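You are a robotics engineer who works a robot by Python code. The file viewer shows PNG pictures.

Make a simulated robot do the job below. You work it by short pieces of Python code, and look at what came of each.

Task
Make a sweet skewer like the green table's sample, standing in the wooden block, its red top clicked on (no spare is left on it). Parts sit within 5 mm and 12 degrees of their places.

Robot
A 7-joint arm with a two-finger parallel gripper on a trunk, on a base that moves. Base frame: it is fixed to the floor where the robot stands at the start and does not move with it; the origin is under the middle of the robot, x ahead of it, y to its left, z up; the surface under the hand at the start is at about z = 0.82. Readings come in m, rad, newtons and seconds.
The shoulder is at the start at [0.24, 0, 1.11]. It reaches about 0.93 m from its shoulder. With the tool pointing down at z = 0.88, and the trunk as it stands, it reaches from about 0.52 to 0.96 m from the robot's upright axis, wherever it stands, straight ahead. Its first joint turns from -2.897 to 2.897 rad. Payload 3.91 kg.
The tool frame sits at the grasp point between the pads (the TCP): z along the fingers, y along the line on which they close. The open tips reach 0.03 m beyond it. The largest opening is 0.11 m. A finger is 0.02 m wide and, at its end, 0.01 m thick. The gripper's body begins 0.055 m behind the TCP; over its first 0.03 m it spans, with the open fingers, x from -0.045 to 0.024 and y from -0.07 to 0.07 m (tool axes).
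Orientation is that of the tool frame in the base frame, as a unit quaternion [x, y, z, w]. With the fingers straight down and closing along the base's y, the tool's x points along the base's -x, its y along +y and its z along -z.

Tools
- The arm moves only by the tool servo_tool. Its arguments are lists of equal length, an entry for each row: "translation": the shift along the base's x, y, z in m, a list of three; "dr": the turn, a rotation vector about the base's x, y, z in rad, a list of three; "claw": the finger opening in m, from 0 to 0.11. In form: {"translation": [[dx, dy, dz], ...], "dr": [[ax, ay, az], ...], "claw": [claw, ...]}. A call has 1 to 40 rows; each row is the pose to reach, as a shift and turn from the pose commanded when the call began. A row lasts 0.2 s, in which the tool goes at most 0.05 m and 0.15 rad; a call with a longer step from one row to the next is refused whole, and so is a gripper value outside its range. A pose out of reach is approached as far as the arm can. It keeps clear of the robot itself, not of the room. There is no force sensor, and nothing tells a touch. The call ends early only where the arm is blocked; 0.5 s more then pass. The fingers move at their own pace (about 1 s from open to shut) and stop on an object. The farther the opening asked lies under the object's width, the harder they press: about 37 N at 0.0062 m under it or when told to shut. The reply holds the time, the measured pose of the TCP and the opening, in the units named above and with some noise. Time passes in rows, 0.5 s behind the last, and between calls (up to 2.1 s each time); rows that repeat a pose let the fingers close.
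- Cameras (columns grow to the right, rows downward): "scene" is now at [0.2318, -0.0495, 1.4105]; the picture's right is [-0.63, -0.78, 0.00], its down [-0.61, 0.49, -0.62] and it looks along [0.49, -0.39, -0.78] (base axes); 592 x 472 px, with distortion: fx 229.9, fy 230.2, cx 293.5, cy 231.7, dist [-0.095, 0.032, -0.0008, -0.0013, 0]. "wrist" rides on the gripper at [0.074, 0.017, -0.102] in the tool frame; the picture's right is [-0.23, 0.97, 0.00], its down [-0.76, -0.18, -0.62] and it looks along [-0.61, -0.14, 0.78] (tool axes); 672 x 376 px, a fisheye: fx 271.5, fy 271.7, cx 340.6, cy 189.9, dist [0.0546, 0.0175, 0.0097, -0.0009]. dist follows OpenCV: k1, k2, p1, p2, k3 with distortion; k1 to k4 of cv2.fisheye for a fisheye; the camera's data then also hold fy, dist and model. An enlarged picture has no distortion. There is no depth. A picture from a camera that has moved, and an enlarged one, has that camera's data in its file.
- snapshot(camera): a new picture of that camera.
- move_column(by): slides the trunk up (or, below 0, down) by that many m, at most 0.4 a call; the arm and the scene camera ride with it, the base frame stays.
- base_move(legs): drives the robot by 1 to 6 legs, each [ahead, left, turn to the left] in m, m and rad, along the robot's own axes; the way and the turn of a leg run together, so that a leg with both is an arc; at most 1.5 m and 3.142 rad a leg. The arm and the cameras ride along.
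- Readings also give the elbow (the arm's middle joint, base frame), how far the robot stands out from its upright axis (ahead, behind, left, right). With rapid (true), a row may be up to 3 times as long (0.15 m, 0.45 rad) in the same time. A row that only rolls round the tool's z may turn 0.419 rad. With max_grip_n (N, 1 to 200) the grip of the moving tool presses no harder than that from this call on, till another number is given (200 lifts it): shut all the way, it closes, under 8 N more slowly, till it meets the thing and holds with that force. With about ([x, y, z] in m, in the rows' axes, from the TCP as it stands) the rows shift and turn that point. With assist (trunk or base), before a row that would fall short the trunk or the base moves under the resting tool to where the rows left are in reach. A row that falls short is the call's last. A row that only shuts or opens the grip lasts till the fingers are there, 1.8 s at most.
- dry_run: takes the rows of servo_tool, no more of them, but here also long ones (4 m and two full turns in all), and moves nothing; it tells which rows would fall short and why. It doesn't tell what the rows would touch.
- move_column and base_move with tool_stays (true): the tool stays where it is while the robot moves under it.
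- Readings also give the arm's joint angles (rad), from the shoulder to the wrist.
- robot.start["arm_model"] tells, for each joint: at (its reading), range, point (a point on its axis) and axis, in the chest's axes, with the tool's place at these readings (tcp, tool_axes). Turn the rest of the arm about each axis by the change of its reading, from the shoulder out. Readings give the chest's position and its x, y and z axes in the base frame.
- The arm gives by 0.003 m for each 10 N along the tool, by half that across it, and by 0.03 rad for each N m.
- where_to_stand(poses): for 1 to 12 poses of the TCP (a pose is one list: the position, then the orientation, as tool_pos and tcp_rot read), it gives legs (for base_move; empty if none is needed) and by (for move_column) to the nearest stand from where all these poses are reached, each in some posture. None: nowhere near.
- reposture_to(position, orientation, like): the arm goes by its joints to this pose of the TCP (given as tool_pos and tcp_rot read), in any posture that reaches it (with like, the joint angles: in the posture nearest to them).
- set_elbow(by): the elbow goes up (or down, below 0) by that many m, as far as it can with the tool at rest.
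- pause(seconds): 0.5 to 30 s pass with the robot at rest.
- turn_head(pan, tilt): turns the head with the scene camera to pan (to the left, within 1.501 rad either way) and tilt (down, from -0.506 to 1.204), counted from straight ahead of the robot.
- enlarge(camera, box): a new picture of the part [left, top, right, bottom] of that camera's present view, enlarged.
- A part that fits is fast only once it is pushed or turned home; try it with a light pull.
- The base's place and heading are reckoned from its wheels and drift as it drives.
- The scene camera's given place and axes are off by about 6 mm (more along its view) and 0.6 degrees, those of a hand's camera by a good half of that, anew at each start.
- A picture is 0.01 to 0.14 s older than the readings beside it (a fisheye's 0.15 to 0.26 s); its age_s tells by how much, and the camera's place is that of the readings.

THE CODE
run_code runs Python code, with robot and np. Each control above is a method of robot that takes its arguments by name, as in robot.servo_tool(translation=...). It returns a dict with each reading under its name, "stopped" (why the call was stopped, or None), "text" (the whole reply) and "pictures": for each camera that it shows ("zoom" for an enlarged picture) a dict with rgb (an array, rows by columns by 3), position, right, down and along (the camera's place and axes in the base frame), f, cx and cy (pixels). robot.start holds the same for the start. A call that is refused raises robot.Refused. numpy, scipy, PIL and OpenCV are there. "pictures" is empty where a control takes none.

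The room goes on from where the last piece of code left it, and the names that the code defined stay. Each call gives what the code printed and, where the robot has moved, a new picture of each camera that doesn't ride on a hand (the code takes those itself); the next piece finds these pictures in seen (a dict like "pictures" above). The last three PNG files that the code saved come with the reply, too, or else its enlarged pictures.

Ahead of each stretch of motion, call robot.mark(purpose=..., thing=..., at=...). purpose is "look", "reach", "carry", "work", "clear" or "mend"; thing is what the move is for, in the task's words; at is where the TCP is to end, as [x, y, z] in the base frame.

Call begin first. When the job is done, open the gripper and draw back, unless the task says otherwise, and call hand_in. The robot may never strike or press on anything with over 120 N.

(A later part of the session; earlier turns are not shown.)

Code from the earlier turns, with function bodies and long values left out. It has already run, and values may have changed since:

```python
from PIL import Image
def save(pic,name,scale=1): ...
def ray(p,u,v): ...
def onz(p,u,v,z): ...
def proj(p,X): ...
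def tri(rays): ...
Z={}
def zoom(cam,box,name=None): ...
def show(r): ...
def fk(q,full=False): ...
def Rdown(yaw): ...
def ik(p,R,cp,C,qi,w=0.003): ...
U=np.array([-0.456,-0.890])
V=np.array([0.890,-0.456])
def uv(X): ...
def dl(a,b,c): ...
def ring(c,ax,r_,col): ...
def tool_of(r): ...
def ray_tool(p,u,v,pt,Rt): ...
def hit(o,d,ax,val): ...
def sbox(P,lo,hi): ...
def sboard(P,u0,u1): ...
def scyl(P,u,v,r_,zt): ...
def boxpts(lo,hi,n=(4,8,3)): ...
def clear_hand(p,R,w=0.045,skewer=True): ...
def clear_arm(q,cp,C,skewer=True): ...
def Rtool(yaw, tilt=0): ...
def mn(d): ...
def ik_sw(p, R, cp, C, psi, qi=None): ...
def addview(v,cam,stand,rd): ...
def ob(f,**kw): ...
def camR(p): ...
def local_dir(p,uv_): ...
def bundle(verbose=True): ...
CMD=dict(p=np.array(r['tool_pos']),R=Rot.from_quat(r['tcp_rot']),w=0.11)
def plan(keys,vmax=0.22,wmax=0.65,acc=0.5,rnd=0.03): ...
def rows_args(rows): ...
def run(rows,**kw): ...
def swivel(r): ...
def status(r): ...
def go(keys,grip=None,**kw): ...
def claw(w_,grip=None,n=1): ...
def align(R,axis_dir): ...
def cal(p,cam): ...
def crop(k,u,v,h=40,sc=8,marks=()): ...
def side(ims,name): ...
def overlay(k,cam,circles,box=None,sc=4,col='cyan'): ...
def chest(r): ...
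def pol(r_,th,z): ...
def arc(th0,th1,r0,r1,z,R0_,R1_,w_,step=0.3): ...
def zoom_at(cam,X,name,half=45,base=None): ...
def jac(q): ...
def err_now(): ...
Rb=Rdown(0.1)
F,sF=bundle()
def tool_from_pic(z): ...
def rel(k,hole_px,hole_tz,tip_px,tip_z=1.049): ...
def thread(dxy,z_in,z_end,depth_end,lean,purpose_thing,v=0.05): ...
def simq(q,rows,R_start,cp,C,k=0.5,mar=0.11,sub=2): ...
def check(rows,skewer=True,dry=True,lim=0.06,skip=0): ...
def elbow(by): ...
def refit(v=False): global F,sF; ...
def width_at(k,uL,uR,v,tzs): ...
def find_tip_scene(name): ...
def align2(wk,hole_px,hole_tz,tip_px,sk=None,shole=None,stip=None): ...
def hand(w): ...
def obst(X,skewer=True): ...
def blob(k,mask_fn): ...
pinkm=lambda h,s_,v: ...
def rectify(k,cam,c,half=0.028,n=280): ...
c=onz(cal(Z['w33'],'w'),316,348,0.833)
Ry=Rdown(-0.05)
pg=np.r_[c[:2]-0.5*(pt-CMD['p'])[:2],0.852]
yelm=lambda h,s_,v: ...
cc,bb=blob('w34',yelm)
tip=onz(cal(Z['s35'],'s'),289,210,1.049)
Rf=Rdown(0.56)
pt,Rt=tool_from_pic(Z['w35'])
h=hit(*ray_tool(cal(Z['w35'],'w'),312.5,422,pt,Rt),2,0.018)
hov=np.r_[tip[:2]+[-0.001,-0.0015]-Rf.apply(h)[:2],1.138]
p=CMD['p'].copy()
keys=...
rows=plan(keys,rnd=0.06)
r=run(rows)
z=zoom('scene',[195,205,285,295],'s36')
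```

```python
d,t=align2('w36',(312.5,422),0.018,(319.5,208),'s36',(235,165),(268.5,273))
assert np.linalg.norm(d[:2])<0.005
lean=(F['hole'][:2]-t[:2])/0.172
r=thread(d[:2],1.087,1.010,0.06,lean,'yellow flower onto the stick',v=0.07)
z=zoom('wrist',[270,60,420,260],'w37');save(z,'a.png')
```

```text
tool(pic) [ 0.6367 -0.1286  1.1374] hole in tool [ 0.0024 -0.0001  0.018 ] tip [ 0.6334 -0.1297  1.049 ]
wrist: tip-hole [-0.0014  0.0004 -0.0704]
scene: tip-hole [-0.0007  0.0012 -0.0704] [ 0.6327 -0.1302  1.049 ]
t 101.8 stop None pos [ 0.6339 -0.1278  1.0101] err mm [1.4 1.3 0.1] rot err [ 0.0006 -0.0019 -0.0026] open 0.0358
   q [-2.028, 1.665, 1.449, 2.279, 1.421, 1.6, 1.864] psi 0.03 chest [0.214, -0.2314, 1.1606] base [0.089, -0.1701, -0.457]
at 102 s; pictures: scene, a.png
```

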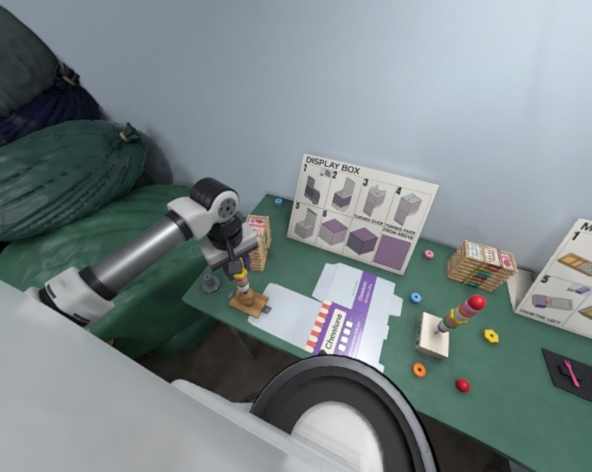

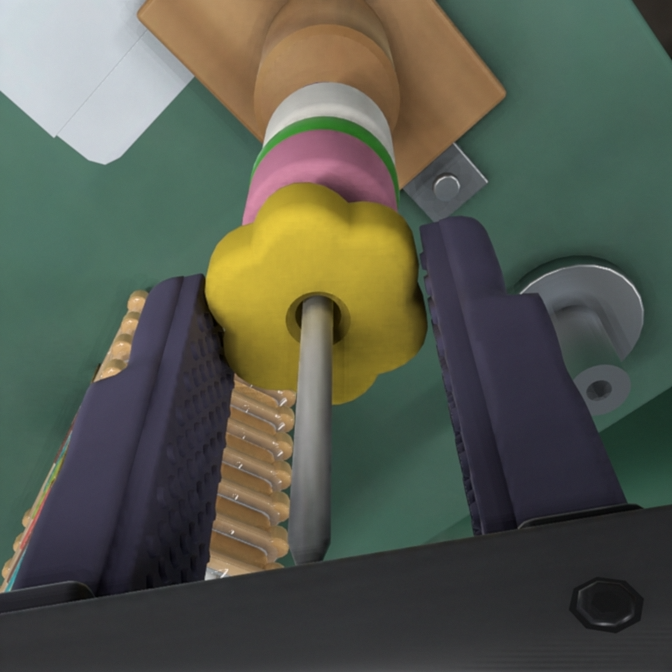

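```python
cp,C=chest(r);qn=np.array([-0.248,1.616,1.873,1.707,1.564,1.269,1.038])
c=np.r_[F['white2'][:2],0.832]
for tilt in(0,0.1,0.2):
    for yaw in(-0.8,-0.65,-0.47,-0.3,-0.15):
        R=Rtool(yaw,tilt).as_matrix();p=c-R[:,2]*0.022
        print(tilt,yaw,mn(clear_hand(p,R,0.044)),[mn(clear_arm(ik_sw(p,R,cp,C,psi,qn)[0],cp,C)) for psi in(0.2,0.5)])
```

```text
0 -0.8 ('stackR', 0.01) [('sample', 0.056), ('sample', 0.065)]
0 -0.65 ('stackR', 0.011) [('sample', 0.056), ('sample', 0.065)]
0 -0.47 ('stackR', 0.013) [('sample', 0.056), ('sample', 0.065)]
0 -0.3 ('stackR', 0.011) [('sample', 0.056), ('sample', 0.065)]
0 -0.15 ('stackR', 0.01) [('sample', 0.056), ('sample', 0.065)]
0.1 -0.8 ('stackR', 0.018) [('sample', 0.046), ('sample', 0.055)]
0.1 -0.65 ('stackR', 0.019) [('sample', 0.045), ('sample', 0.054)]
0.1 -0.47 ('stackR', 0.022) [('sample', 0.045), ('sample', 0.054)]
0.1 -0.3 ('stackR', 0.019) [('sample', 0.044), ('sample', 0.055)]
0.1 -0.15 ('stackR', 0.018) [('sample', 0.044), ('sample', 0.055)]
0.2 -0.8 ('stackR', 0.027) [('sample', 0.034), ('sample', 0.042)]
0.2 -0.65 ('stackR', 0.028) [('sample', 0.032), ('sample', 0.042)]
0.2 -0.47 ('stackR', 0.03) [('sample', 0.031), ('sample', 0.042)]
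0.2 -0.3 ('stackR', 0.028) [('sample', 0.032), ('sample', 0.043)]
0.2 -0.15 ('stackR', 0.027) [('sample', 0.032), ('sample', 0.044)]
at 102 s; pictures: none, as the robot has not moved
```

```python
robot.mark(purpose='clear',thing='yellow flower',at=CMD['p'].tolist())
r=claw(0.052)
z=zoom('scene',[195,215,285,305],'s38');save(z,'c.png')
p=CMD['p'].copy();Rw=Rdown(-0.47);hov=np.r_[F['white2'][:2],0.985]
keys=[(np.r_[p[:2],1.125],Rf,0.052),(np.r_[0.67,-0.40,1.125],Rdown(0.1),0.048),(np.r_[0.60,-0.75,1.115],Rdown(-0.4),0.044),(np.r_[hov[:2],1.05],Rw,0.044),(hov,Rw,0.044)]
rows=plan(keys,rnd=0.04);Q=check(rows,skip=4);print(rows[:5,:3])
robot.mark(purpose='reach',thing='second white sweet',at=hov.tolist())
r=run(rows)
addview('w39','w',2,r)
Z['w39']=robot.snapshot(camera='wrist')['pictures']['wrist'];save(Z['w39'],'a.png',2)
z=zoom('wrist',[230,20,450,240],'w39mid');save(z,'b.png');print(proj(cal(z,'w'),[F['white2'],F['srFRb'],F['srFLb']]))
```

```text
t 102.5 stop None pos [ 0.6339 -0.1278  1.0101] err mm [1.4 1.3 0.1] rot err [ 0.0006 -0.0019 -0.0026] open 0.0519
   q [-2.028, 1.665, 1.449, 2.279, 1.421, 1.6, 1.864] psi 0.03 chest [0.2139, -0.2314, 1.1606] base [0.089, -0.1701, -0.457]
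23 rows; clearances {'hand-stackR': (0.049, 22), 'hand-skewer': (0.043, 4)} end psi 0.17 [-0.02  1.71  1.67  1.36  1.41  1.5   1.83]
every row is in reach
[[ 0.6325 -0.1291  1.0194]
 [ 0.6325 -0.1291  1.0477]
 [ 0.6325 -0.1293  1.0898]
 [ 0.6356 -0.1517  1.1226]
 [ 0.6414 -0.1938  1.125 ]]
t 107.9 stop None pos [ 0.5718 -0.8159  0.9862] err mm [2.5 1.7 1.2] rot err [ 0.0034 -0.0029 -0.0001] open 0.0454
   q [-0.021, 1.723, 1.688, 1.36, 1.398, 1.494, 1.829] psi 0.19 chest [0.2137, -0.2316, 1.1631] base [0.089, -0.1701, -0.457]
[[330.6842 235.619 ]
 [260.4031 412.8736]
 [581.0855 345.1954]]
at 108 s; pictures: scene, c.png, a.png, b.png
```

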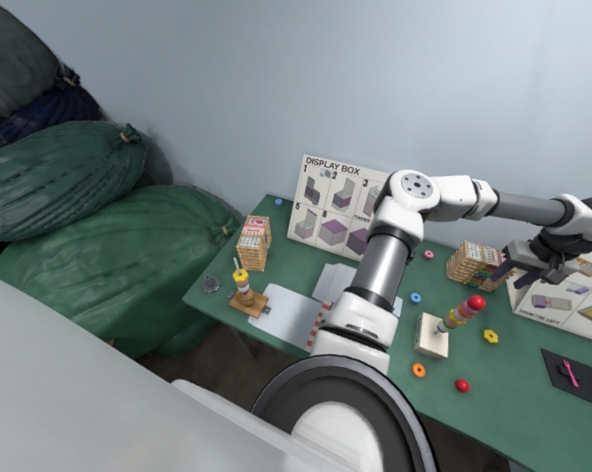

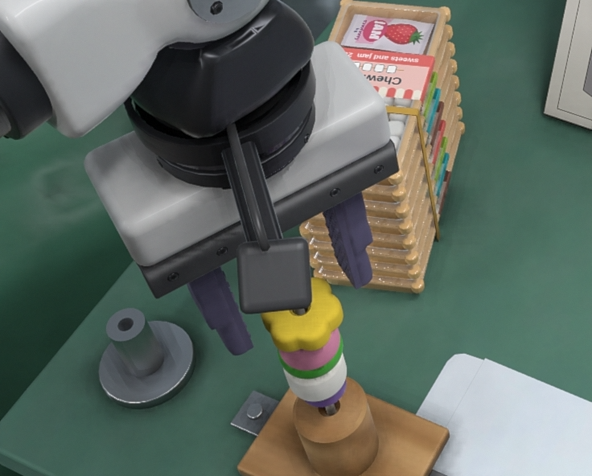

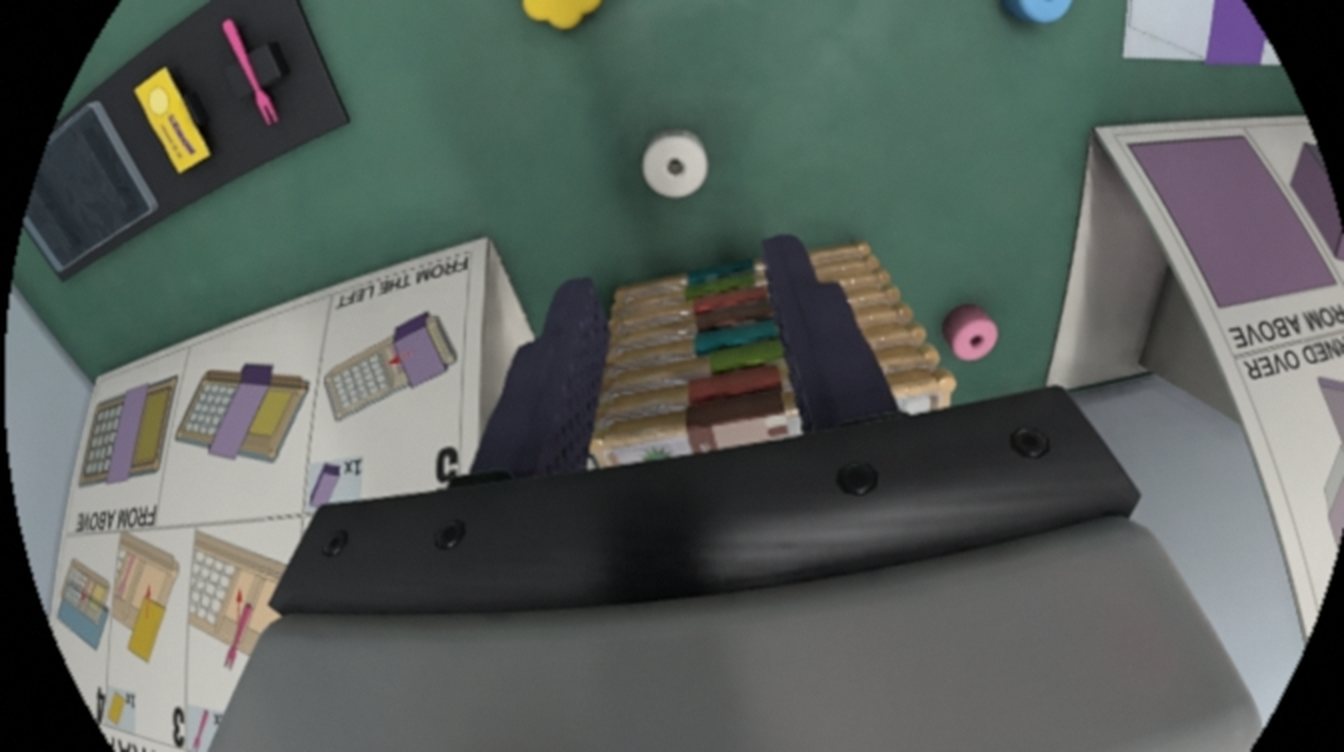

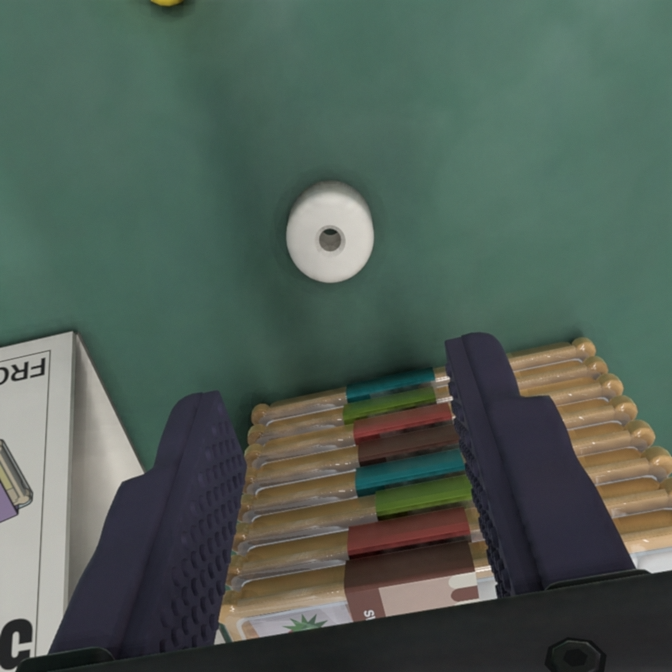

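```python
ob('white2',w39mid=(330,240));ob('srFLb',w39mid=(584,348));ob('srFRb',w39mid=(260,414))
z=zoom('wrist',[410,100,550,220],'w39gap');save(z,'a.png');print(proj(cal(z,'w'),[F['pink2'],F['srFL'],F['srFLb'],F['bdBR']]))
z=zoom('wrist',[510,50,655,300],'w39board');save(z,'b.png');print(proj(cal(z,'w'),[F['bdBR']]))
z=zoom('scene',[385,165,465,285],'s39board');save(z,'c.png');addview('s39','s',2,r)
```

```text
[[ 319.7175  392.9113]
 [ 253.9097  467.1143]
 [  81.6681  219.5113]
 [ 682.8926 -103.1661]]
[388.8518 372.5852]
at 108 s; pictures: a.png, b.png, c.png
```

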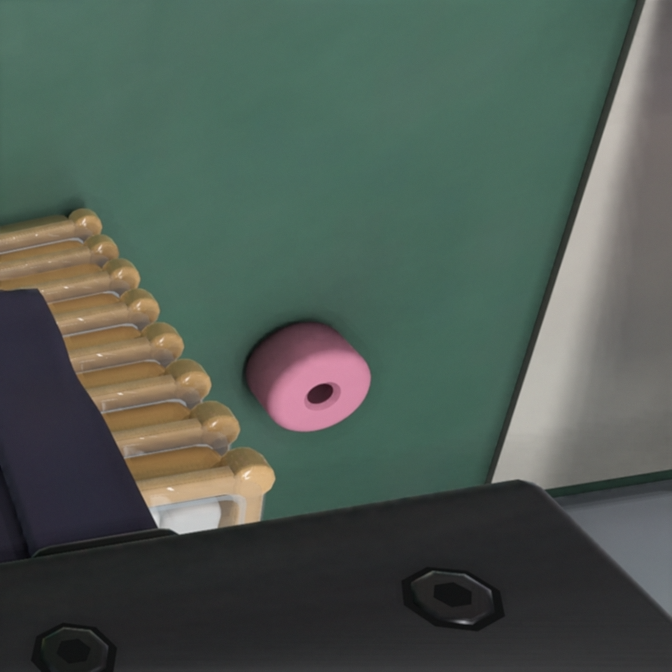

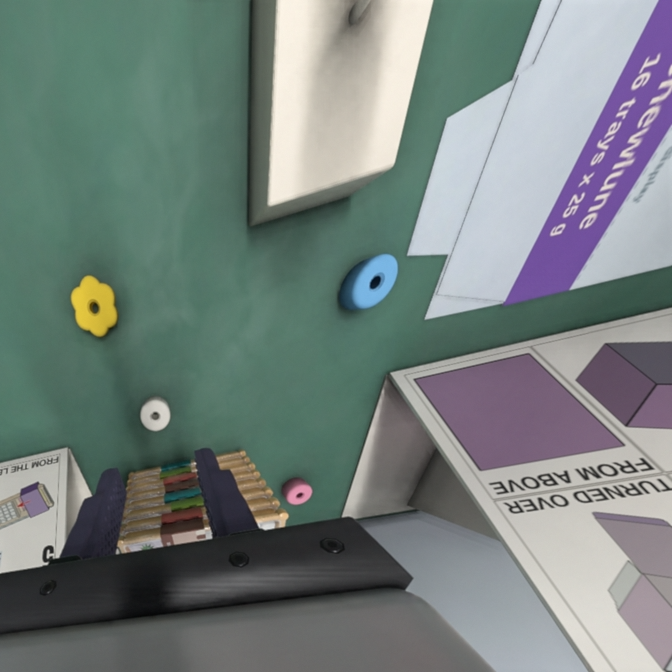

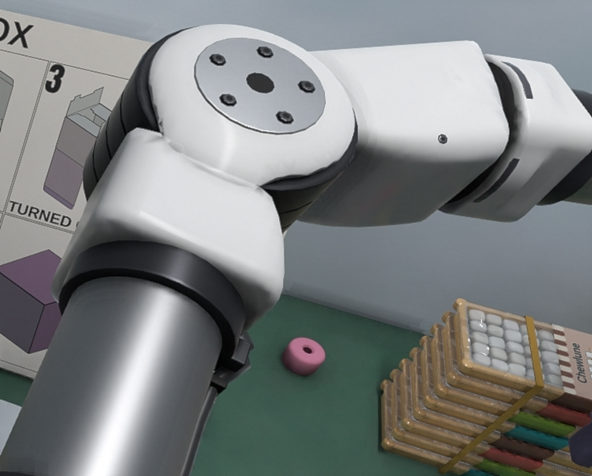

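```python
ob('pink2',w39gap=(323,396),s39board=(308,350));ob('srFL',w39gap=(250,471),s39board=(467,366));ob('srFLb',w39gap=(85,222));ob('srBL',s39board=(461,305));ob('bdBR',w39board=(390,372));ob('blue',w39board=(377,282));ob('yel2',w39board=(94,307))
refit()
for f in('white2','pink2','srBL','srFL','srBR','srFR','srFRb','srFLb','bdBR'): print(f,F[f],sF[f],uv(F[f]))
zg=cal(Z['w39gap'],'w');print('baseplate edge',[uv(onz(zg,*a,0.822)) for a in[(644,0),(492,480)]],'wall',[uv(onz(zg,*a,0.82)) for a in[(552,501),(671,480)]])
# board's right edge, on the plane u = const
def onu(p,u_,v_,uval):
    o,d=ray(p,u_,v_);U3=np.r_[U,0];return o+d*(uval-o@U3)/(d@U3)
zb=cal(Z['w39board'],'w');print('board edge',[uv(onu(zb,*a,0.2446)) for a in[(390,373),(480,508),(586,671)]])
c=onz(cal(Z['w39mid'],'w'),330,240,0.841);pt,Rt=tool_from_pic(Z['w39mid']);print(c,uv(c),pt,CMD['p'])
pg=np.r_[c[:2]-0.5*(pt-CMD['p'])[:2]-0.002*V,0.8535]
rows=plan([(pg+[0,0,0.10],Rw,0.044),(pg,Rw,0.044,0.1)]);Q=check(rows)
```

```text
white2 [ 0.5699 -0.8185  0.8405] [0.0007 0.0007 0.0015] [0.4686 0.8804 0.8405]
pink2 [ 0.7574 -0.7434  0.8409] [0.001  0.0006 0.0013] [0.3162 1.0131 0.8409]
srBL [ 0.7183 -0.7969  0.9479] [0.003  0.0031 0.0034] [0.3818 1.0027 0.9479]
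srFL [ 0.6655 -0.7715  0.9434] [0.001  0.0005 0.0013] [0.3832 0.9441 0.9434]
srBR [ 0.6592 -0.9129  0.9479] [0.0032 0.004  0.0038] [0.5119 1.003  0.9479]
srFR [ 0.6066 -0.8882  0.9423] [0.0022 0.0032 0.0035] [0.5139 0.9449 0.9423]
srFRb [ 0.6067 -0.8882  0.8297] [0.0011 0.0014 0.0024] [0.5138 0.945  0.8297]
srFLb [ 0.6654 -0.7718  0.8314] [0.0011 0.0006 0.0018] [0.3835 0.9442 0.8314]
bdBR [ 0.6886 -0.624   0.8231] [0.0011 0.0009 0.0016] [0.2413 0.8974 0.8231]
baseplate edge [array([0.2425, 0.9206, 0.822 ]), array([0.2426, 1.0805, 0.822 ])] wall [array([0.2176, 1.098 , 0.82  ]), array([0.1791, 1.097 , 0.82  ])]
board edge [array([0.2446, 0.8964, 0.828 ]), array([0.2446, 0.9674, 0.948 ]), array([0.2446, 1.0207, 1.0358])]
[ 0.5703 -0.8188  0.841 ] [0.4687 0.8809 0.841 ] [ 0.5716 -0.8165  0.9861] [ 0.5693 -0.8176  0.985 ]
8 rows; clearances {'hand-board2': (0.059, 7), 'hand-stackR': (0.015, 7), 'arm-sample': (0.054, 7)} end psi 0.18 [0.01 1.55 1.82 1.32 1.53 1.32 1.82]
every row is in reach
at 108 s; pictures: scene
```

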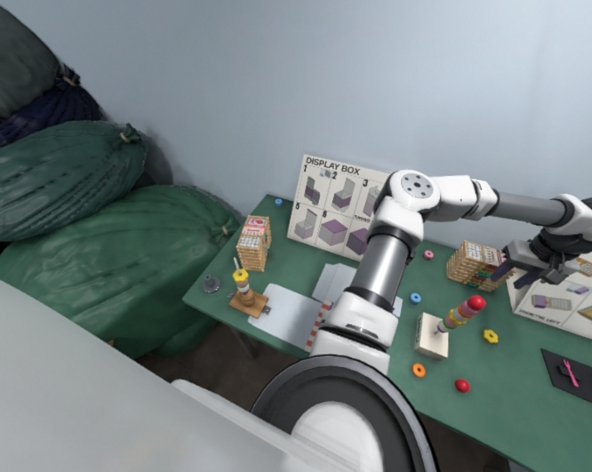

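```python
robot.mark(purpose='reach',thing='second white sweet',at=pg.tolist())
r=run(rows)
z=zoom('wrist',[270,60,420,210],'w40');save(z,'a.png')
whm=lambda h,s_,v:(s_<35)&(v>85)
cc,bb=blob('w40',whm);print(cc,bb)
if abs(cc[0]-318)<35 and abs(cc[1]-425)<40:
    r=claw(0.0,grip=12)
    z=zoom('wrist',[270,60,420,210],'w41');save(z,'b.png')
z=find_tip_scene('s41');save(z,'c.png')
```

```text
t 110.1 stop None pos [ 0.5693 -0.8169  0.8541] err mm [2.  1.6 0.6] rot err [-0.      0.     -0.0005] open 0.0455
   q [0.009, 1.546, 1.82, 1.323, 1.531, 1.323, 1.824] psi 0.18 chest [0.2136, -0.2316, 1.1631] base [0.089, -0.1701, -0.457]
(np.float64(316.5), np.float64(433.5)) (np.int32(198), np.int32(302), np.int32(435), np.int32(565))
t 111.9 stop None pos [ 0.5694 -0.8168  0.8539] err mm [2.1 1.7 0.4] rot err [-0.      0.     -0.0005] open 0.0274
   q [0.009, 1.546, 1.82, 1.323, 1.531, 1.323, 1.824] psi 0.18 chest [0.2136, -0.2316, 1.1631] base [0.089, -0.1701, -0.457]
at 112 s; pictures: scene, a.png, b.png, c.png
```

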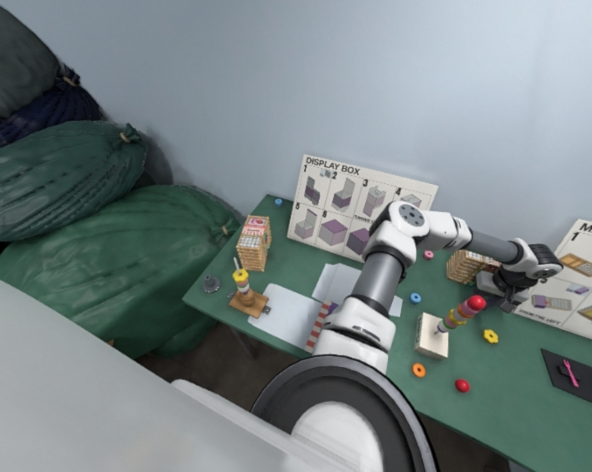

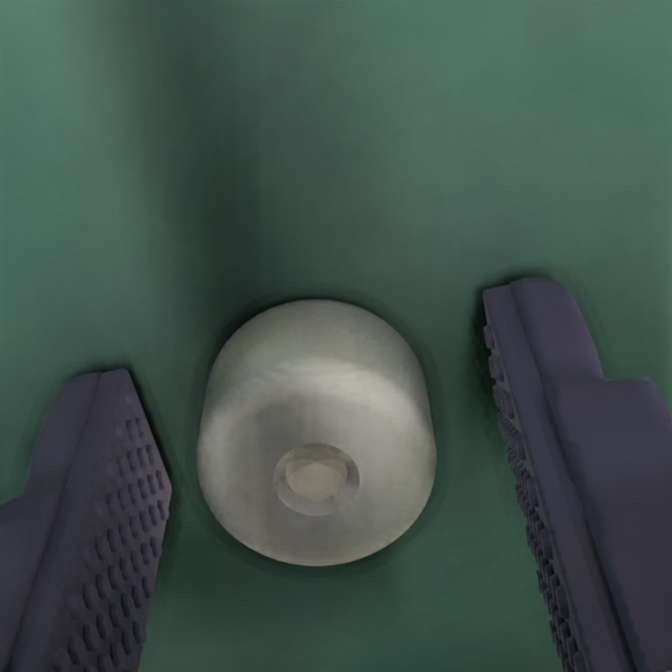

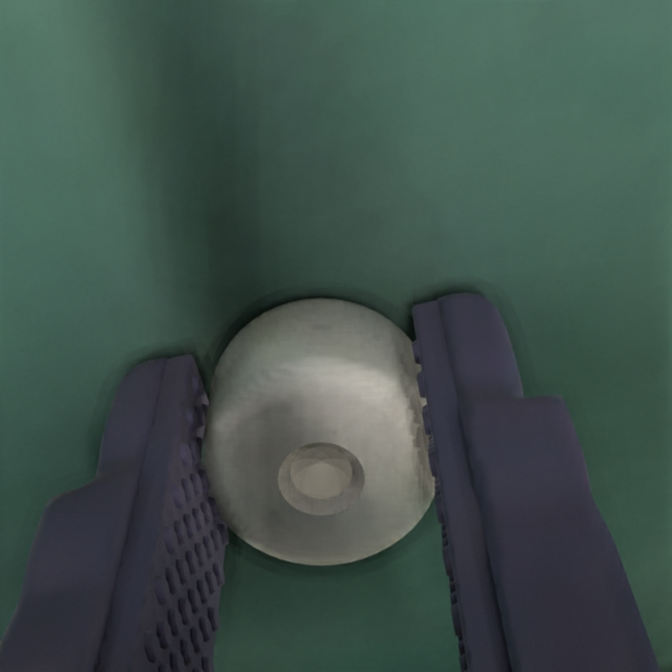

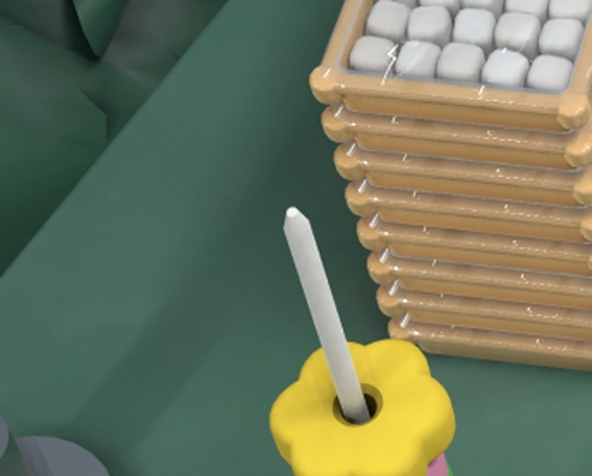

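```python
tip=onz(cal(Z['s41'],'s'),292,212,1.049);print(tip)
pt,Rt=tool_from_pic(Z['w41']);h=hit(*ray_tool(cal(Z['w41'],'w'),321,479,pt,Rt),2,0.012);print(h)
hov=np.r_[tip[:2]+[-0.001,-0.0015]-Rb.apply(h)[:2],1.123]
p=CMD['p'].copy()
keys=[(np.r_[p[:2]-0.002*V,1.02],Rw,0),(np.r_[0.61,-0.73,1.115],Rdown(-0.38),0),(np.r_[0.67,-0.40,1.123],Rdown(-0.1),0),(hov,Rb,0)]
rows=plan(keys,rnd=0.05);Q=check(rows)
robot.mark(purpose='carry',thing='second white sweet to the stick',at=hov.tolist())
r=run(rows)
z=zoom('wrist',[270,60,420,210],'w42');save(z,'a.png');print(proj(cal(z,'w'),tip))
z=zoom('scene',[195,215,285,305],'s42');save(z,'b.png');print(proj(cal(z,'s'),tip))
```

```text
[ 0.6325 -0.1307  1.049 ]
[-0.0021 -0.0002  0.012 ]
23 rows; clearances {'hand-stackR': (0.015, 0), 'hand-skewer': (0.041, 22), 'arm-sample': (0.057, 0)} end psi 0.09 [-2.04  1.84  1.21  2.19  1.15  1.69  2.35]
every row is in reach
t 117.0 stop None pos [ 0.6299 -0.1312  1.1252] err mm [0.5 1.  2.2] rot err [ 0.0021 -0.0019 -0.002 ] open 0.0274
   q [-2.019, 1.796, 1.187, 2.183, 1.162, 1.742, 2.339] psi 0.03 chest [0.2146, -0.2314, 1.1628] base [0.089, -0.1701, -0.457]
[318.4278 265.4761]
[270.7868 222.6042]
at 117 s; pictures: scene, a.png, b.png
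```

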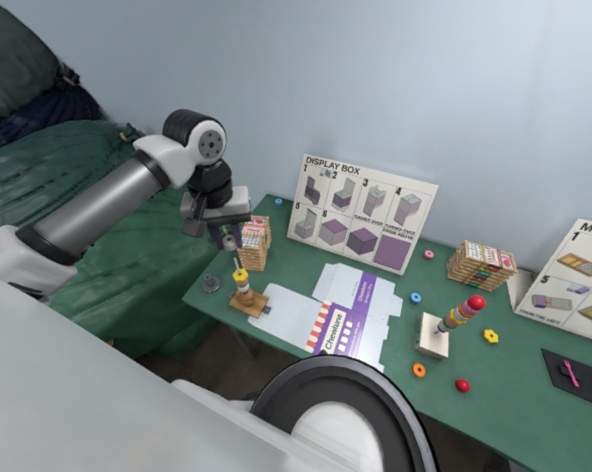

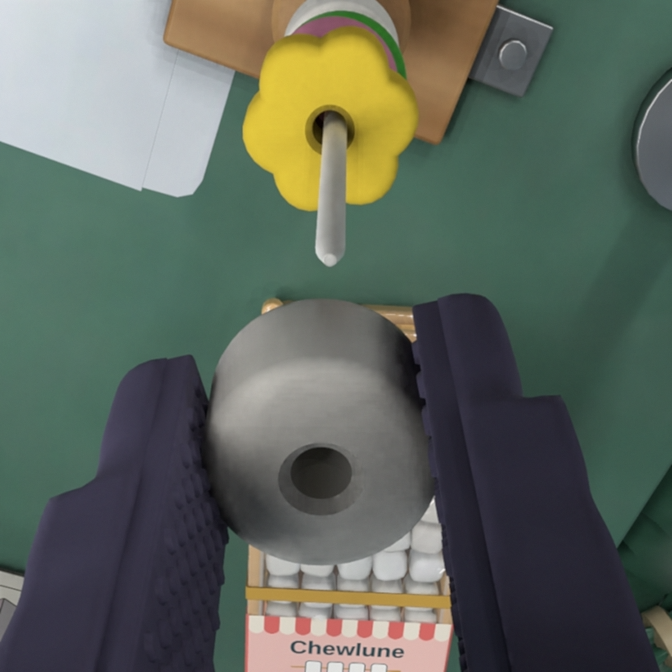

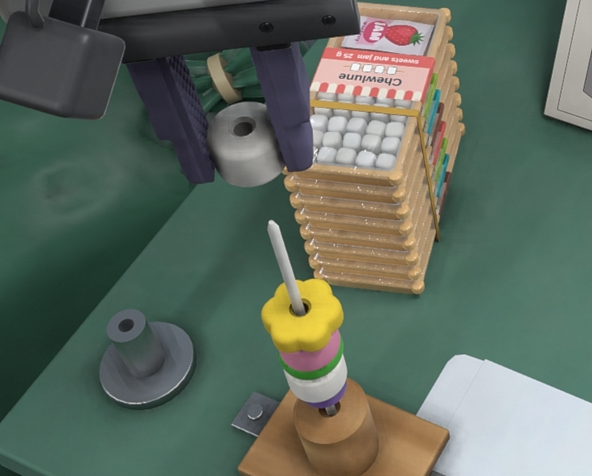

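```python
d,t=align2('w42',(321,479),0.012,(329.5,260),'s42',(244,126),(271.5,223))
def z_on_stick(k,cam,px,t):
    o,dd=ray(cal(Z[k],cam),*px);a=F['hole'];b=np.r_[t[:2],1.049];X,e=tri([(o,dd),(a,(b-a)/np.linalg.norm(b-a))]);return X[2]
zf=(z_on_stick('w42','w',(330,130),t),z_on_stick('s42','s',(300,307),t));print(zf)
assert np.linalg.norm(d[:2])<0.005
lean=(F['hole'][:2]-t[:2])/0.172
r=thread(d[:2],1.090,max(zf)+0.034+0.003,0.05,lean,'second white sweet onto the stick',v=0.06)
z=zoom('wrist',[270,60,420,260],'w43');save(z,'a.png')
z=zoom('scene',[195,215,285,305],'s43');save(z,'b.png')
```

```text
tool(pic) [ 0.6305 -0.1306  1.1255] hole in tool [-0.0021 -0.0002  0.012 ] tip [ 0.6318 -0.1287  1.049 ]
wrist: tip-hole [-0.0008  0.0018 -0.0645]
scene: tip-hole [-0.0004  0.0021 -0.0645] [ 0.6322 -0.131   1.049 ]
(np.float64(0.9760357835801345), np.float64(0.9791851012800363))
t 119.4 stop None pos [ 0.6284 -0.1303  1.0158] err mm [-0.5 -0.1 -0.4] rot err [ 0.0021 -0.0019 -0.002 ] open 0.0274
   q [-2.032, 1.662, 1.428, 2.29, 1.412, 1.618, 2.314] psi 0.02 chest [0.2148, -0.2313, 1.1627] base [0.089, -0.1701, -0.457]
at 119 s; pictures: scene, a.png, b.png
```

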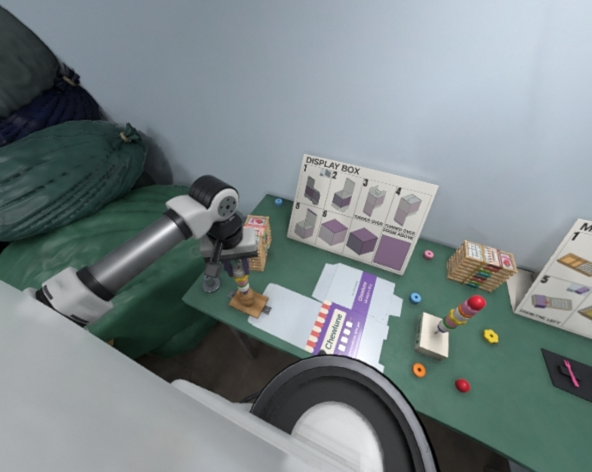

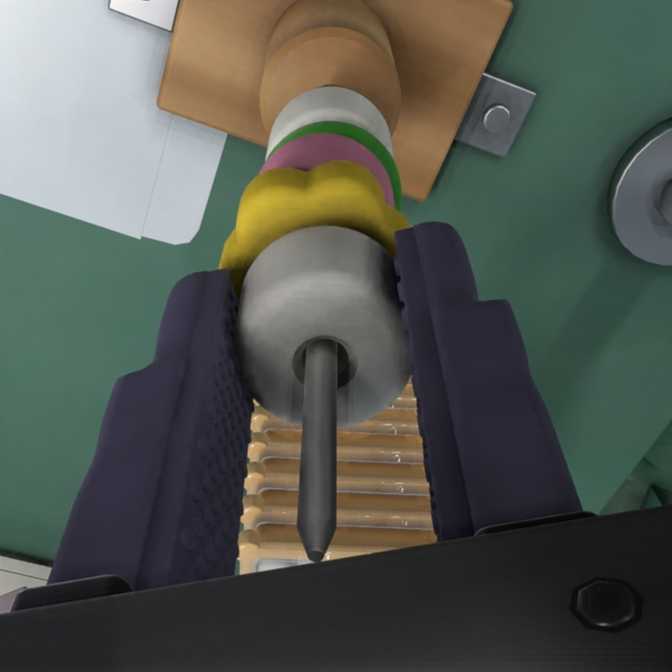

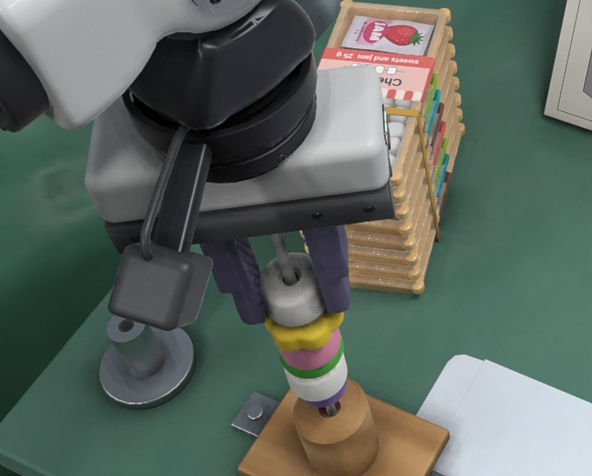

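```python
robot.mark(purpose='clear',thing='second white sweet',at=CMD['p'].tolist())
r=claw(0.046)
z=zoom('scene',[195,215,285,305],'s44');save(z,'c.png')
p=CMD['p'].copy();Ro=Rdown(-0.47);hov=np.r_[F['orange'][:2],0.93]
keys=[(np.r_[p[:2],1.12],Rb,0.046),(pol(0.335,-0.15,1.12),Rdown(-0.1),0.046),(pol(0.32,-0.7,1.12),Rdown(-0.3),0.046),(np.r_[hov[:2],1.11],Ro,0.046),(hov,Ro,0.046)]
rows=plan(keys,rnd=0.05);Q=check(rows,skip=4);print(rows[:5,:3])
rows2=plan(keys+[(np.r_[hov[:2],0.851],Ro,0.046)],rnd=0.05);Q=check(rows2,skip=4)
```

```text
t 120.2 stop None pos [ 0.6302 -0.1296  1.0167] err mm [1.3 0.6 0.5] rot err [ 0.0022 -0.0039 -0.002 ] open 0.0466
   q [-2.033, 1.662, 1.429, 2.292, 1.414, 1.618, 2.314] psi 0.03 chest [0.2148, -0.2313, 1.1626] base [0.089, -0.1701, -0.457]
20 rows; clearances {'hand-sample': (0.033, 17), 'hand-sblock': (0.055, 19), 'hand-skewer': (0.049, 4)} end psi 0.22 [-0.44  1.75  1.73  2.44  1.58  1.33  1.17]
every row is in reach
[[ 0.6289 -0.1302  1.0261]
 [ 0.6289 -0.1302  1.0557]
 [ 0.6291 -0.136   1.0982]
 [ 0.6304 -0.1718  1.1196]
 [ 0.6319 -0.2155  1.12  ]]
22 rows; clearances {'hand-sample': (0.032, 21), 'hand-sblock': (0.035, 21), 'arm-sample': (0.034, 21), 'hand-skewer': (0.048, 4)} end psi 0.22 [-0.39  1.64  1.96  2.39  1.81  1.26  1.13]
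every row is in reach
at 120 s; pictures: scene, c.png
```

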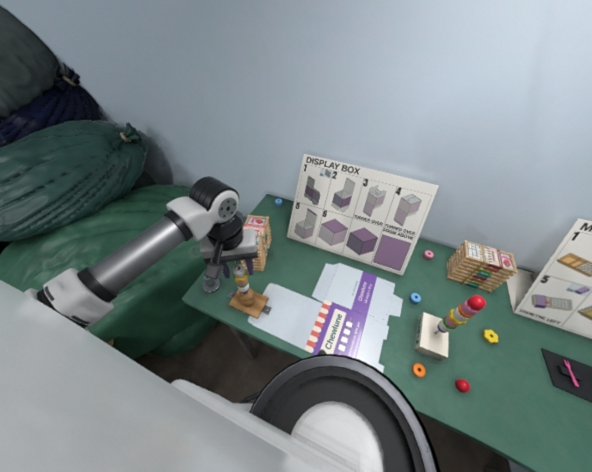

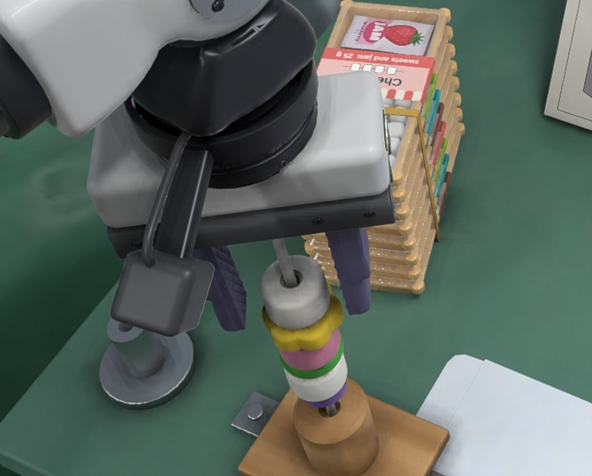

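```python
keys[0]=(np.r_[p[:2],1.128],Rb,0.046)
rows=plan(keys,rnd=0.04);print(rows[:5,:3])
robot.mark(purpose='reach',thing='orange ring',at=hov.tolist())
r=run(rows)
cp,C=chest(r);print(mn(clear_arm(np.array(r['joint angles']),cp,C)))
addview('w45','w',2,r)
Z['w45']=robot.snapshot(camera='wrist')['pictures']['wrist'];save(Z['w45'],'a.png',2)
z=zoom('wrist',[270,30,420,180],'w45o');save(z,'b.png');print(proj(cal(z,'w'),F['orange']))
z=zoom_at('wrist',F['red'],'w45red',50,Z['w45']);save(z,'c.png');print(proj(cal(z,'w'),F['red']))
```

```text
[[ 0.6289 -0.1302  1.0255]
 [ 0.6289 -0.1302  1.0533]
 [ 0.629  -0.1305  1.095 ]
 [ 0.6298 -0.1554  1.1253]
 [ 0.6313 -0.1977  1.1252]]
t 124.8 stop None pos [ 0.4154 -0.567   0.9276] err mm [ 1.8  0.6 -2.4] rot err [-0.0009 -0.0039 -0.0025] open 0.0466
   q [-0.445, 1.759, 1.74, 2.442, 1.581, 1.319, 1.171] psi 0.24 chest [0.2148, -0.2315, 1.1607] base [0.089, -0.1701, -0.457]
('sample', 0.071)
[312.8023 335.5359]
[369.0772 362.7271]
at 125 s; pictures: scene, a.png, b.png, c.png
```

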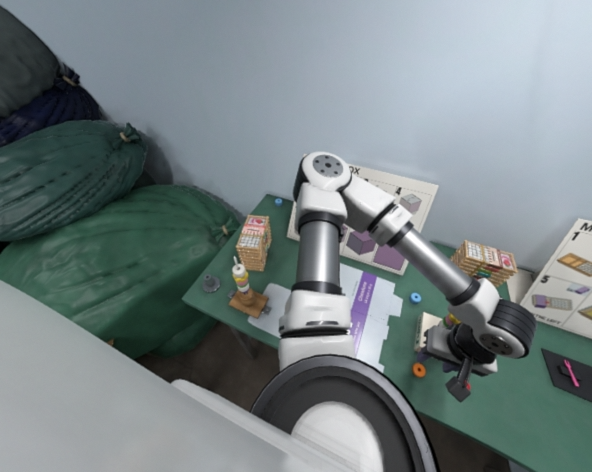

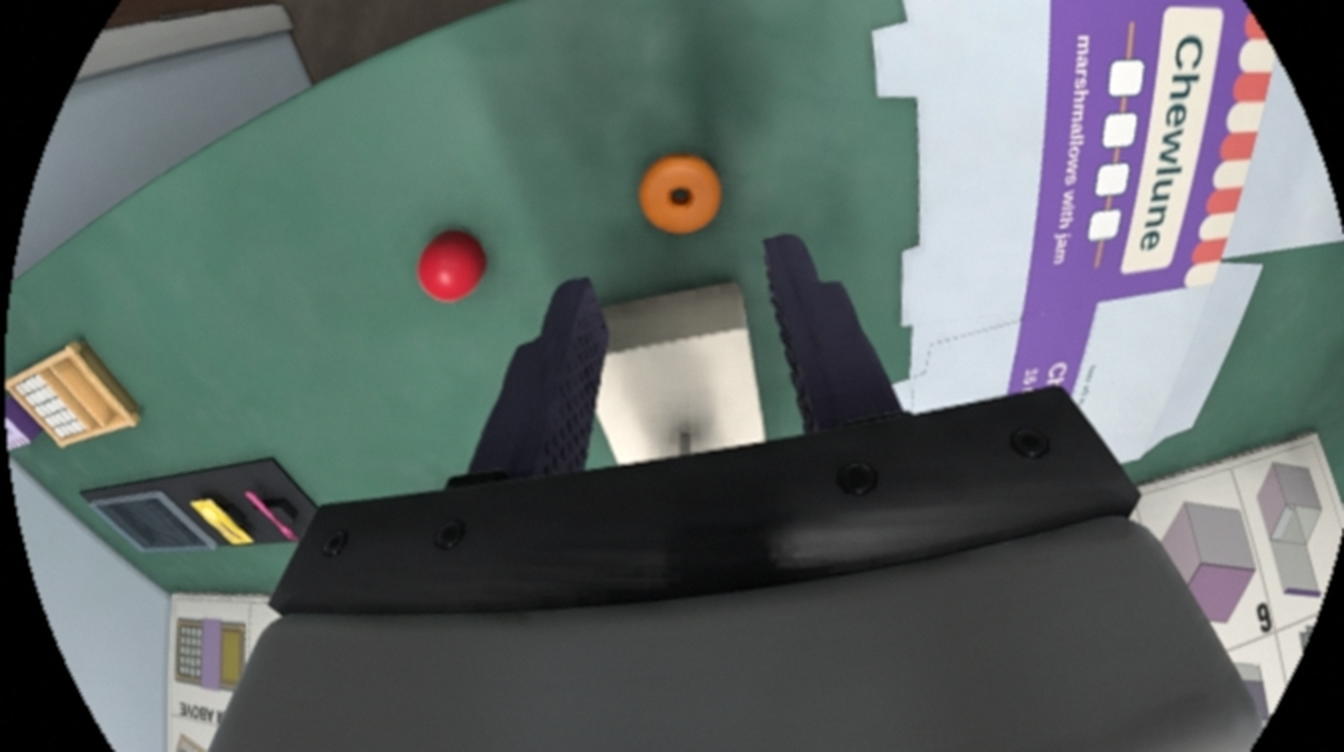

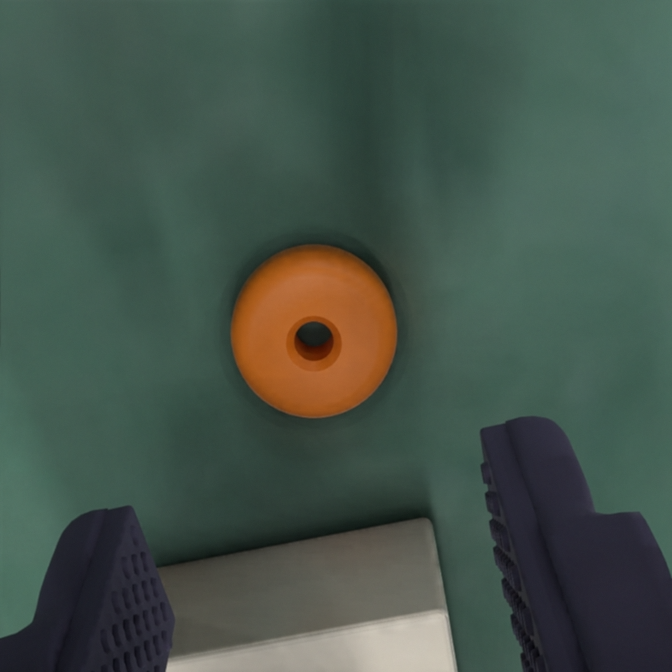

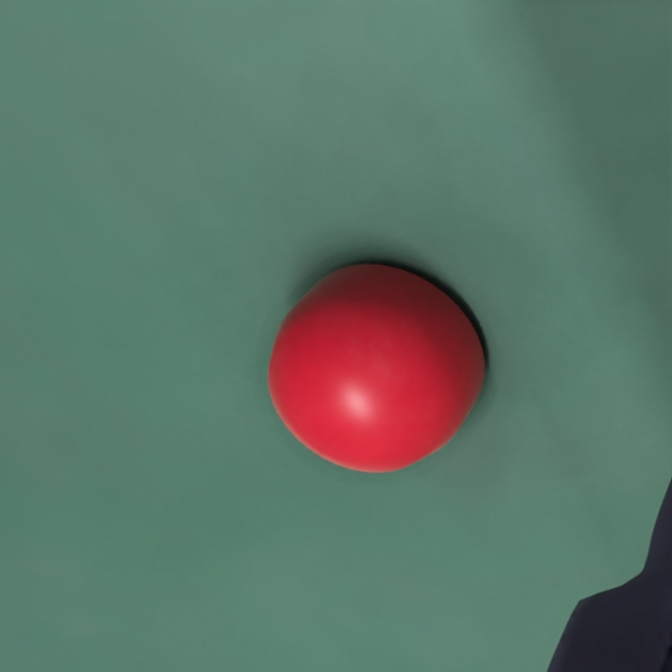

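```python
ob('orange',w45o=(314,343))
c=onz(cal(Z['w45o'],'w'),314,343,0.830);pt,Rt=tool_from_pic(Z['w45o']);print(c,pt,CMD['p'])
pg=np.r_[c[:2]-0.5*(pt-CMD['p'])[:2],0.8512]
rows=plan([(pg+[0,0,0.03],Ro,0.046),(pg,Ro,0.046,0.06)]);Q=check(rows,dry=False)
robot.mark(purpose='reach',thing='orange ring',at=pg.tolist())
r=run(rows)
z=zoom('wrist',[270,60,420,210],'w46');save(z,'a.png')
orm=lambda h,s_,v:(h>3)&(h<22)&(s_>120)&(v>50)
cc,bb=blob('w46',orm);print(cc,bb)
if abs(cc[0]-318)<35 and abs(cc[1]-400)<30 and r['tool_pos'][2]<0.8525:
    r=claw(0.0,grip=12)
    z=zoom('wrist',[270,60,420,210],'w47');save(z,'b.png')
z=find_tip_scene('s47');save(z,'c.png')
```

```text
[ 0.4148 -0.5683  0.83  ] [ 0.416  -0.5683  0.9284] [ 0.4136 -0.5676  0.93  ]
6 rows; clearances {'hand-sample': (0.032, 4), 'hand-sblock': (0.035, 5), 'arm-sample': (0.033, 5)} end psi 0.23 [-0.39  1.65  1.96  2.39  1.8   1.25  1.13]
t 126.4 stop None pos [ 0.4151 -0.5684  0.8517] err mm [ 1.5 -0.5  0.5] rot err [ 0.      0.     -0.0025] open 0.0466
   q [-0.396, 1.648, 1.953, 2.393, 1.806, 1.257, 1.134] psi 0.22 chest [0.2139, -0.2321, 1.16] base [0.089, -0.1701, -0.457]
(np.float64(309.5), np.float64(391.5)) (np.int32(190), np.int32(276), np.int32(429), np.int32(507))
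t 127.9 stop None pos [ 0.4151 -0.5685  0.8516] err mm [ 1.5 -0.6  0.4] rot err [ 0.      0.     -0.0025] open 0.0314
   q [-0.394, 1.648, 1.953, 2.393, 1.806, 1.257, 1.134] psi 0.22 chest [0.2138, -0.232, 1.16] base [0.089, -0.1701, -0.457]
at 128 s; pictures: scene, a.png, b.png, c.png
```

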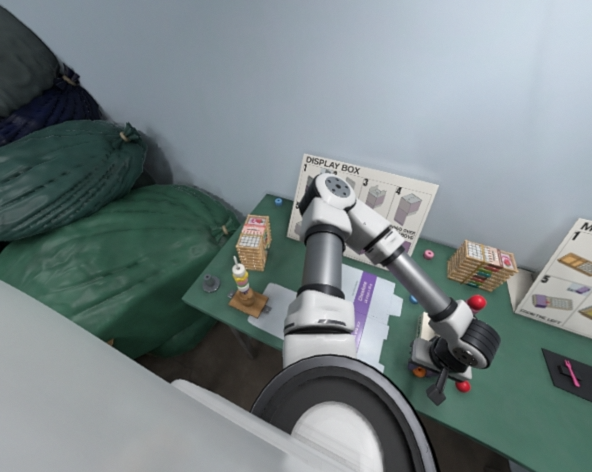

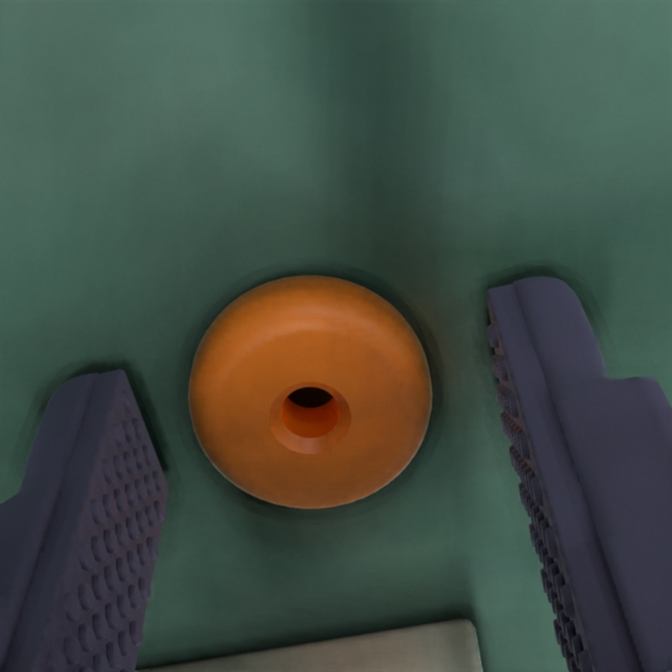

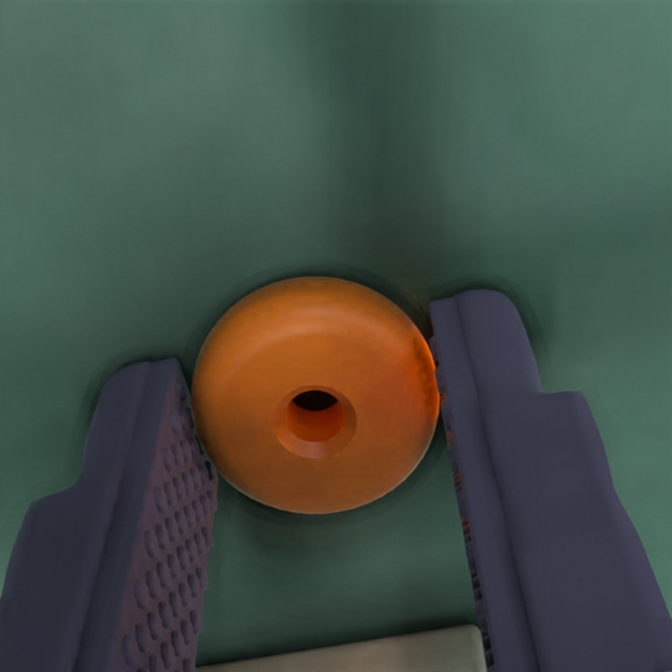

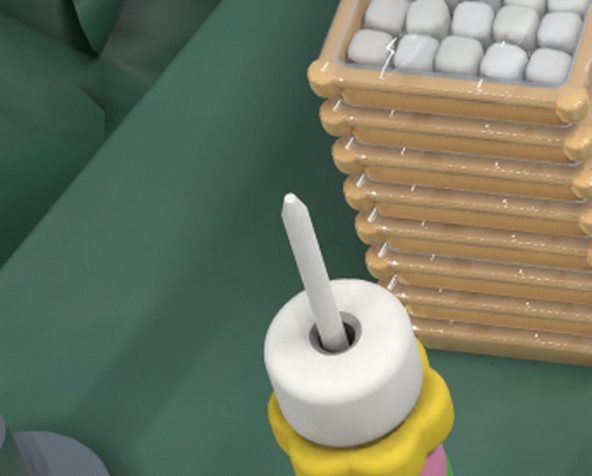

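```python
tip=onz(cal(Z['s47'],'s'),290,198,1.049);print(tip)
hov=np.r_[tip[:2]+[-0.0005,-0.001],1.124]
p=CMD['p'].copy()
keys=[(np.r_[p[:2],0.88],Ro,0,0.1),(np.r_[p[:2],1.09],Ro,0),(pol(0.32,-0.7,1.124),Rdown(-0.3),0),(pol(0.335,-0.15,1.124),Rdown(-0.1),0),(hov,Rb,0)]
rows=plan(keys,rnd=0.05);Q=check(rows)
robot.mark(purpose='carry',thing='orange ring to the stick',at=hov.tolist())
r=run(rows)
z=zoom('wrist',[270,60,420,210],'w48');save(z,'a.png');print(proj(cal(z,'w'),tip))
z=zoom('scene',[195,215,285,305],'s48');save(z,'b.png');print(proj(cal(z,'s'),tip))
```

```text
[ 0.6339 -0.1307  1.049 ]
20 rows; clearances {'hand-sample': (0.032, 0), 'hand-sblock': (0.035, 1), 'hand-skewer': (0.042, 17), 'arm-sample': (0.036, 0)} end psi 0.08 [-2.03  1.84  1.21  2.17  1.14  1.7   2.36]
every row is in reach
t 132.3 stop None pos [ 0.632  -0.1312  1.1236] err mm [-1.4  0.5 -0.4] rot err [0.0018 0.0041 0.    ] open 0.0314
   q [-2.016, 1.799, 1.19, 2.18, 1.161, 1.742, 2.34] psi 0.04 chest [0.2137, -0.2319, 1.1599] base [0.089, -0.1701, -0.457]
[319.3325 274.7688]
[270.5673 217.4411]
at 132 s; pictures: scene, a.png, b.png
```

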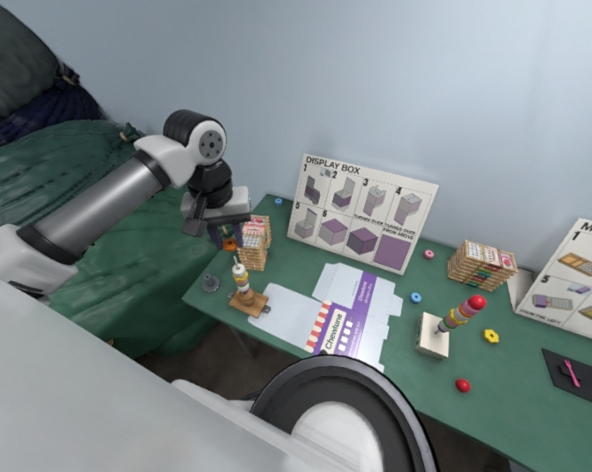

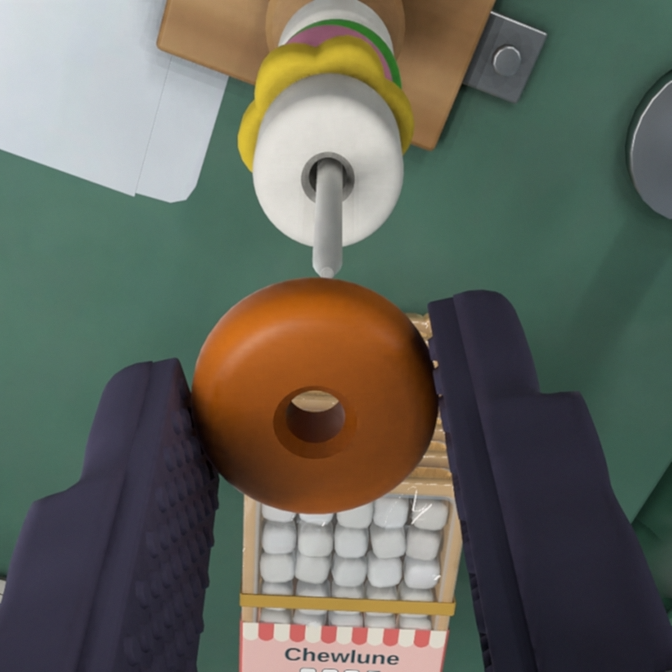

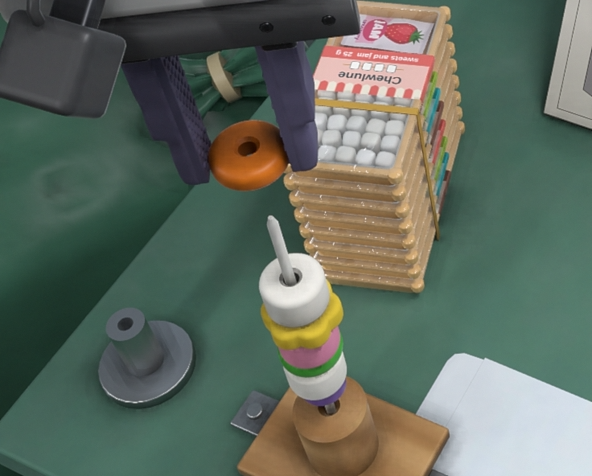

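```python
d,t=align2('w48',(315,422),0.0185,(327.5,272),'s48',(248,146),(271,218))
zf=(z_on_stick('w48','w',(328,178),t),z_on_stick('s48','s',(290,276),t));print(zf)
assert np.linalg.norm(d[:2])<0.005
lean=(F['hole'][:2]-t[:2])/0.172
r=thread(d[:2],1.085,max(zf)+0.030+0.003,0.03,lean,'orange ring onto the stick',v=0.05)
z=zoom('wrist',[270,60,420,260],'w49');save(z,'a.png')
z=zoom('scene',[195,215,285,305],'s49');save(z,'b.png')
```

```text
tool(pic) [ 0.6314 -0.1305  1.1235] hole in tool [0.0021 0.0001 0.0185] tip [ 0.6336 -0.1293  1.049 ]
wrist: tip-hole [ 0.0043  0.0013 -0.056 ]
scene: tip-hole [ 0.0057  0.0028 -0.056 ] [ 0.6336 -0.1309  1.049 ]
(np.float64(1.00297325021651), np.float64(1.0028602880418152))
t 134.6 stop None pos [ 0.6386 -0.1294  1.0368] err mm [1.  0.7 0.8] rot err [ 0.004   0.0002 -0.002 ] open 0.0314
   q [-2.012, 1.698, 1.391, 2.255, 1.36, 1.63, 2.325] psi 0.04 chest [0.214, -0.2305, 1.1618] base [0.089, -0.1701, -0.457]
at 135 s; pictures: scene, a.png, b.png
```

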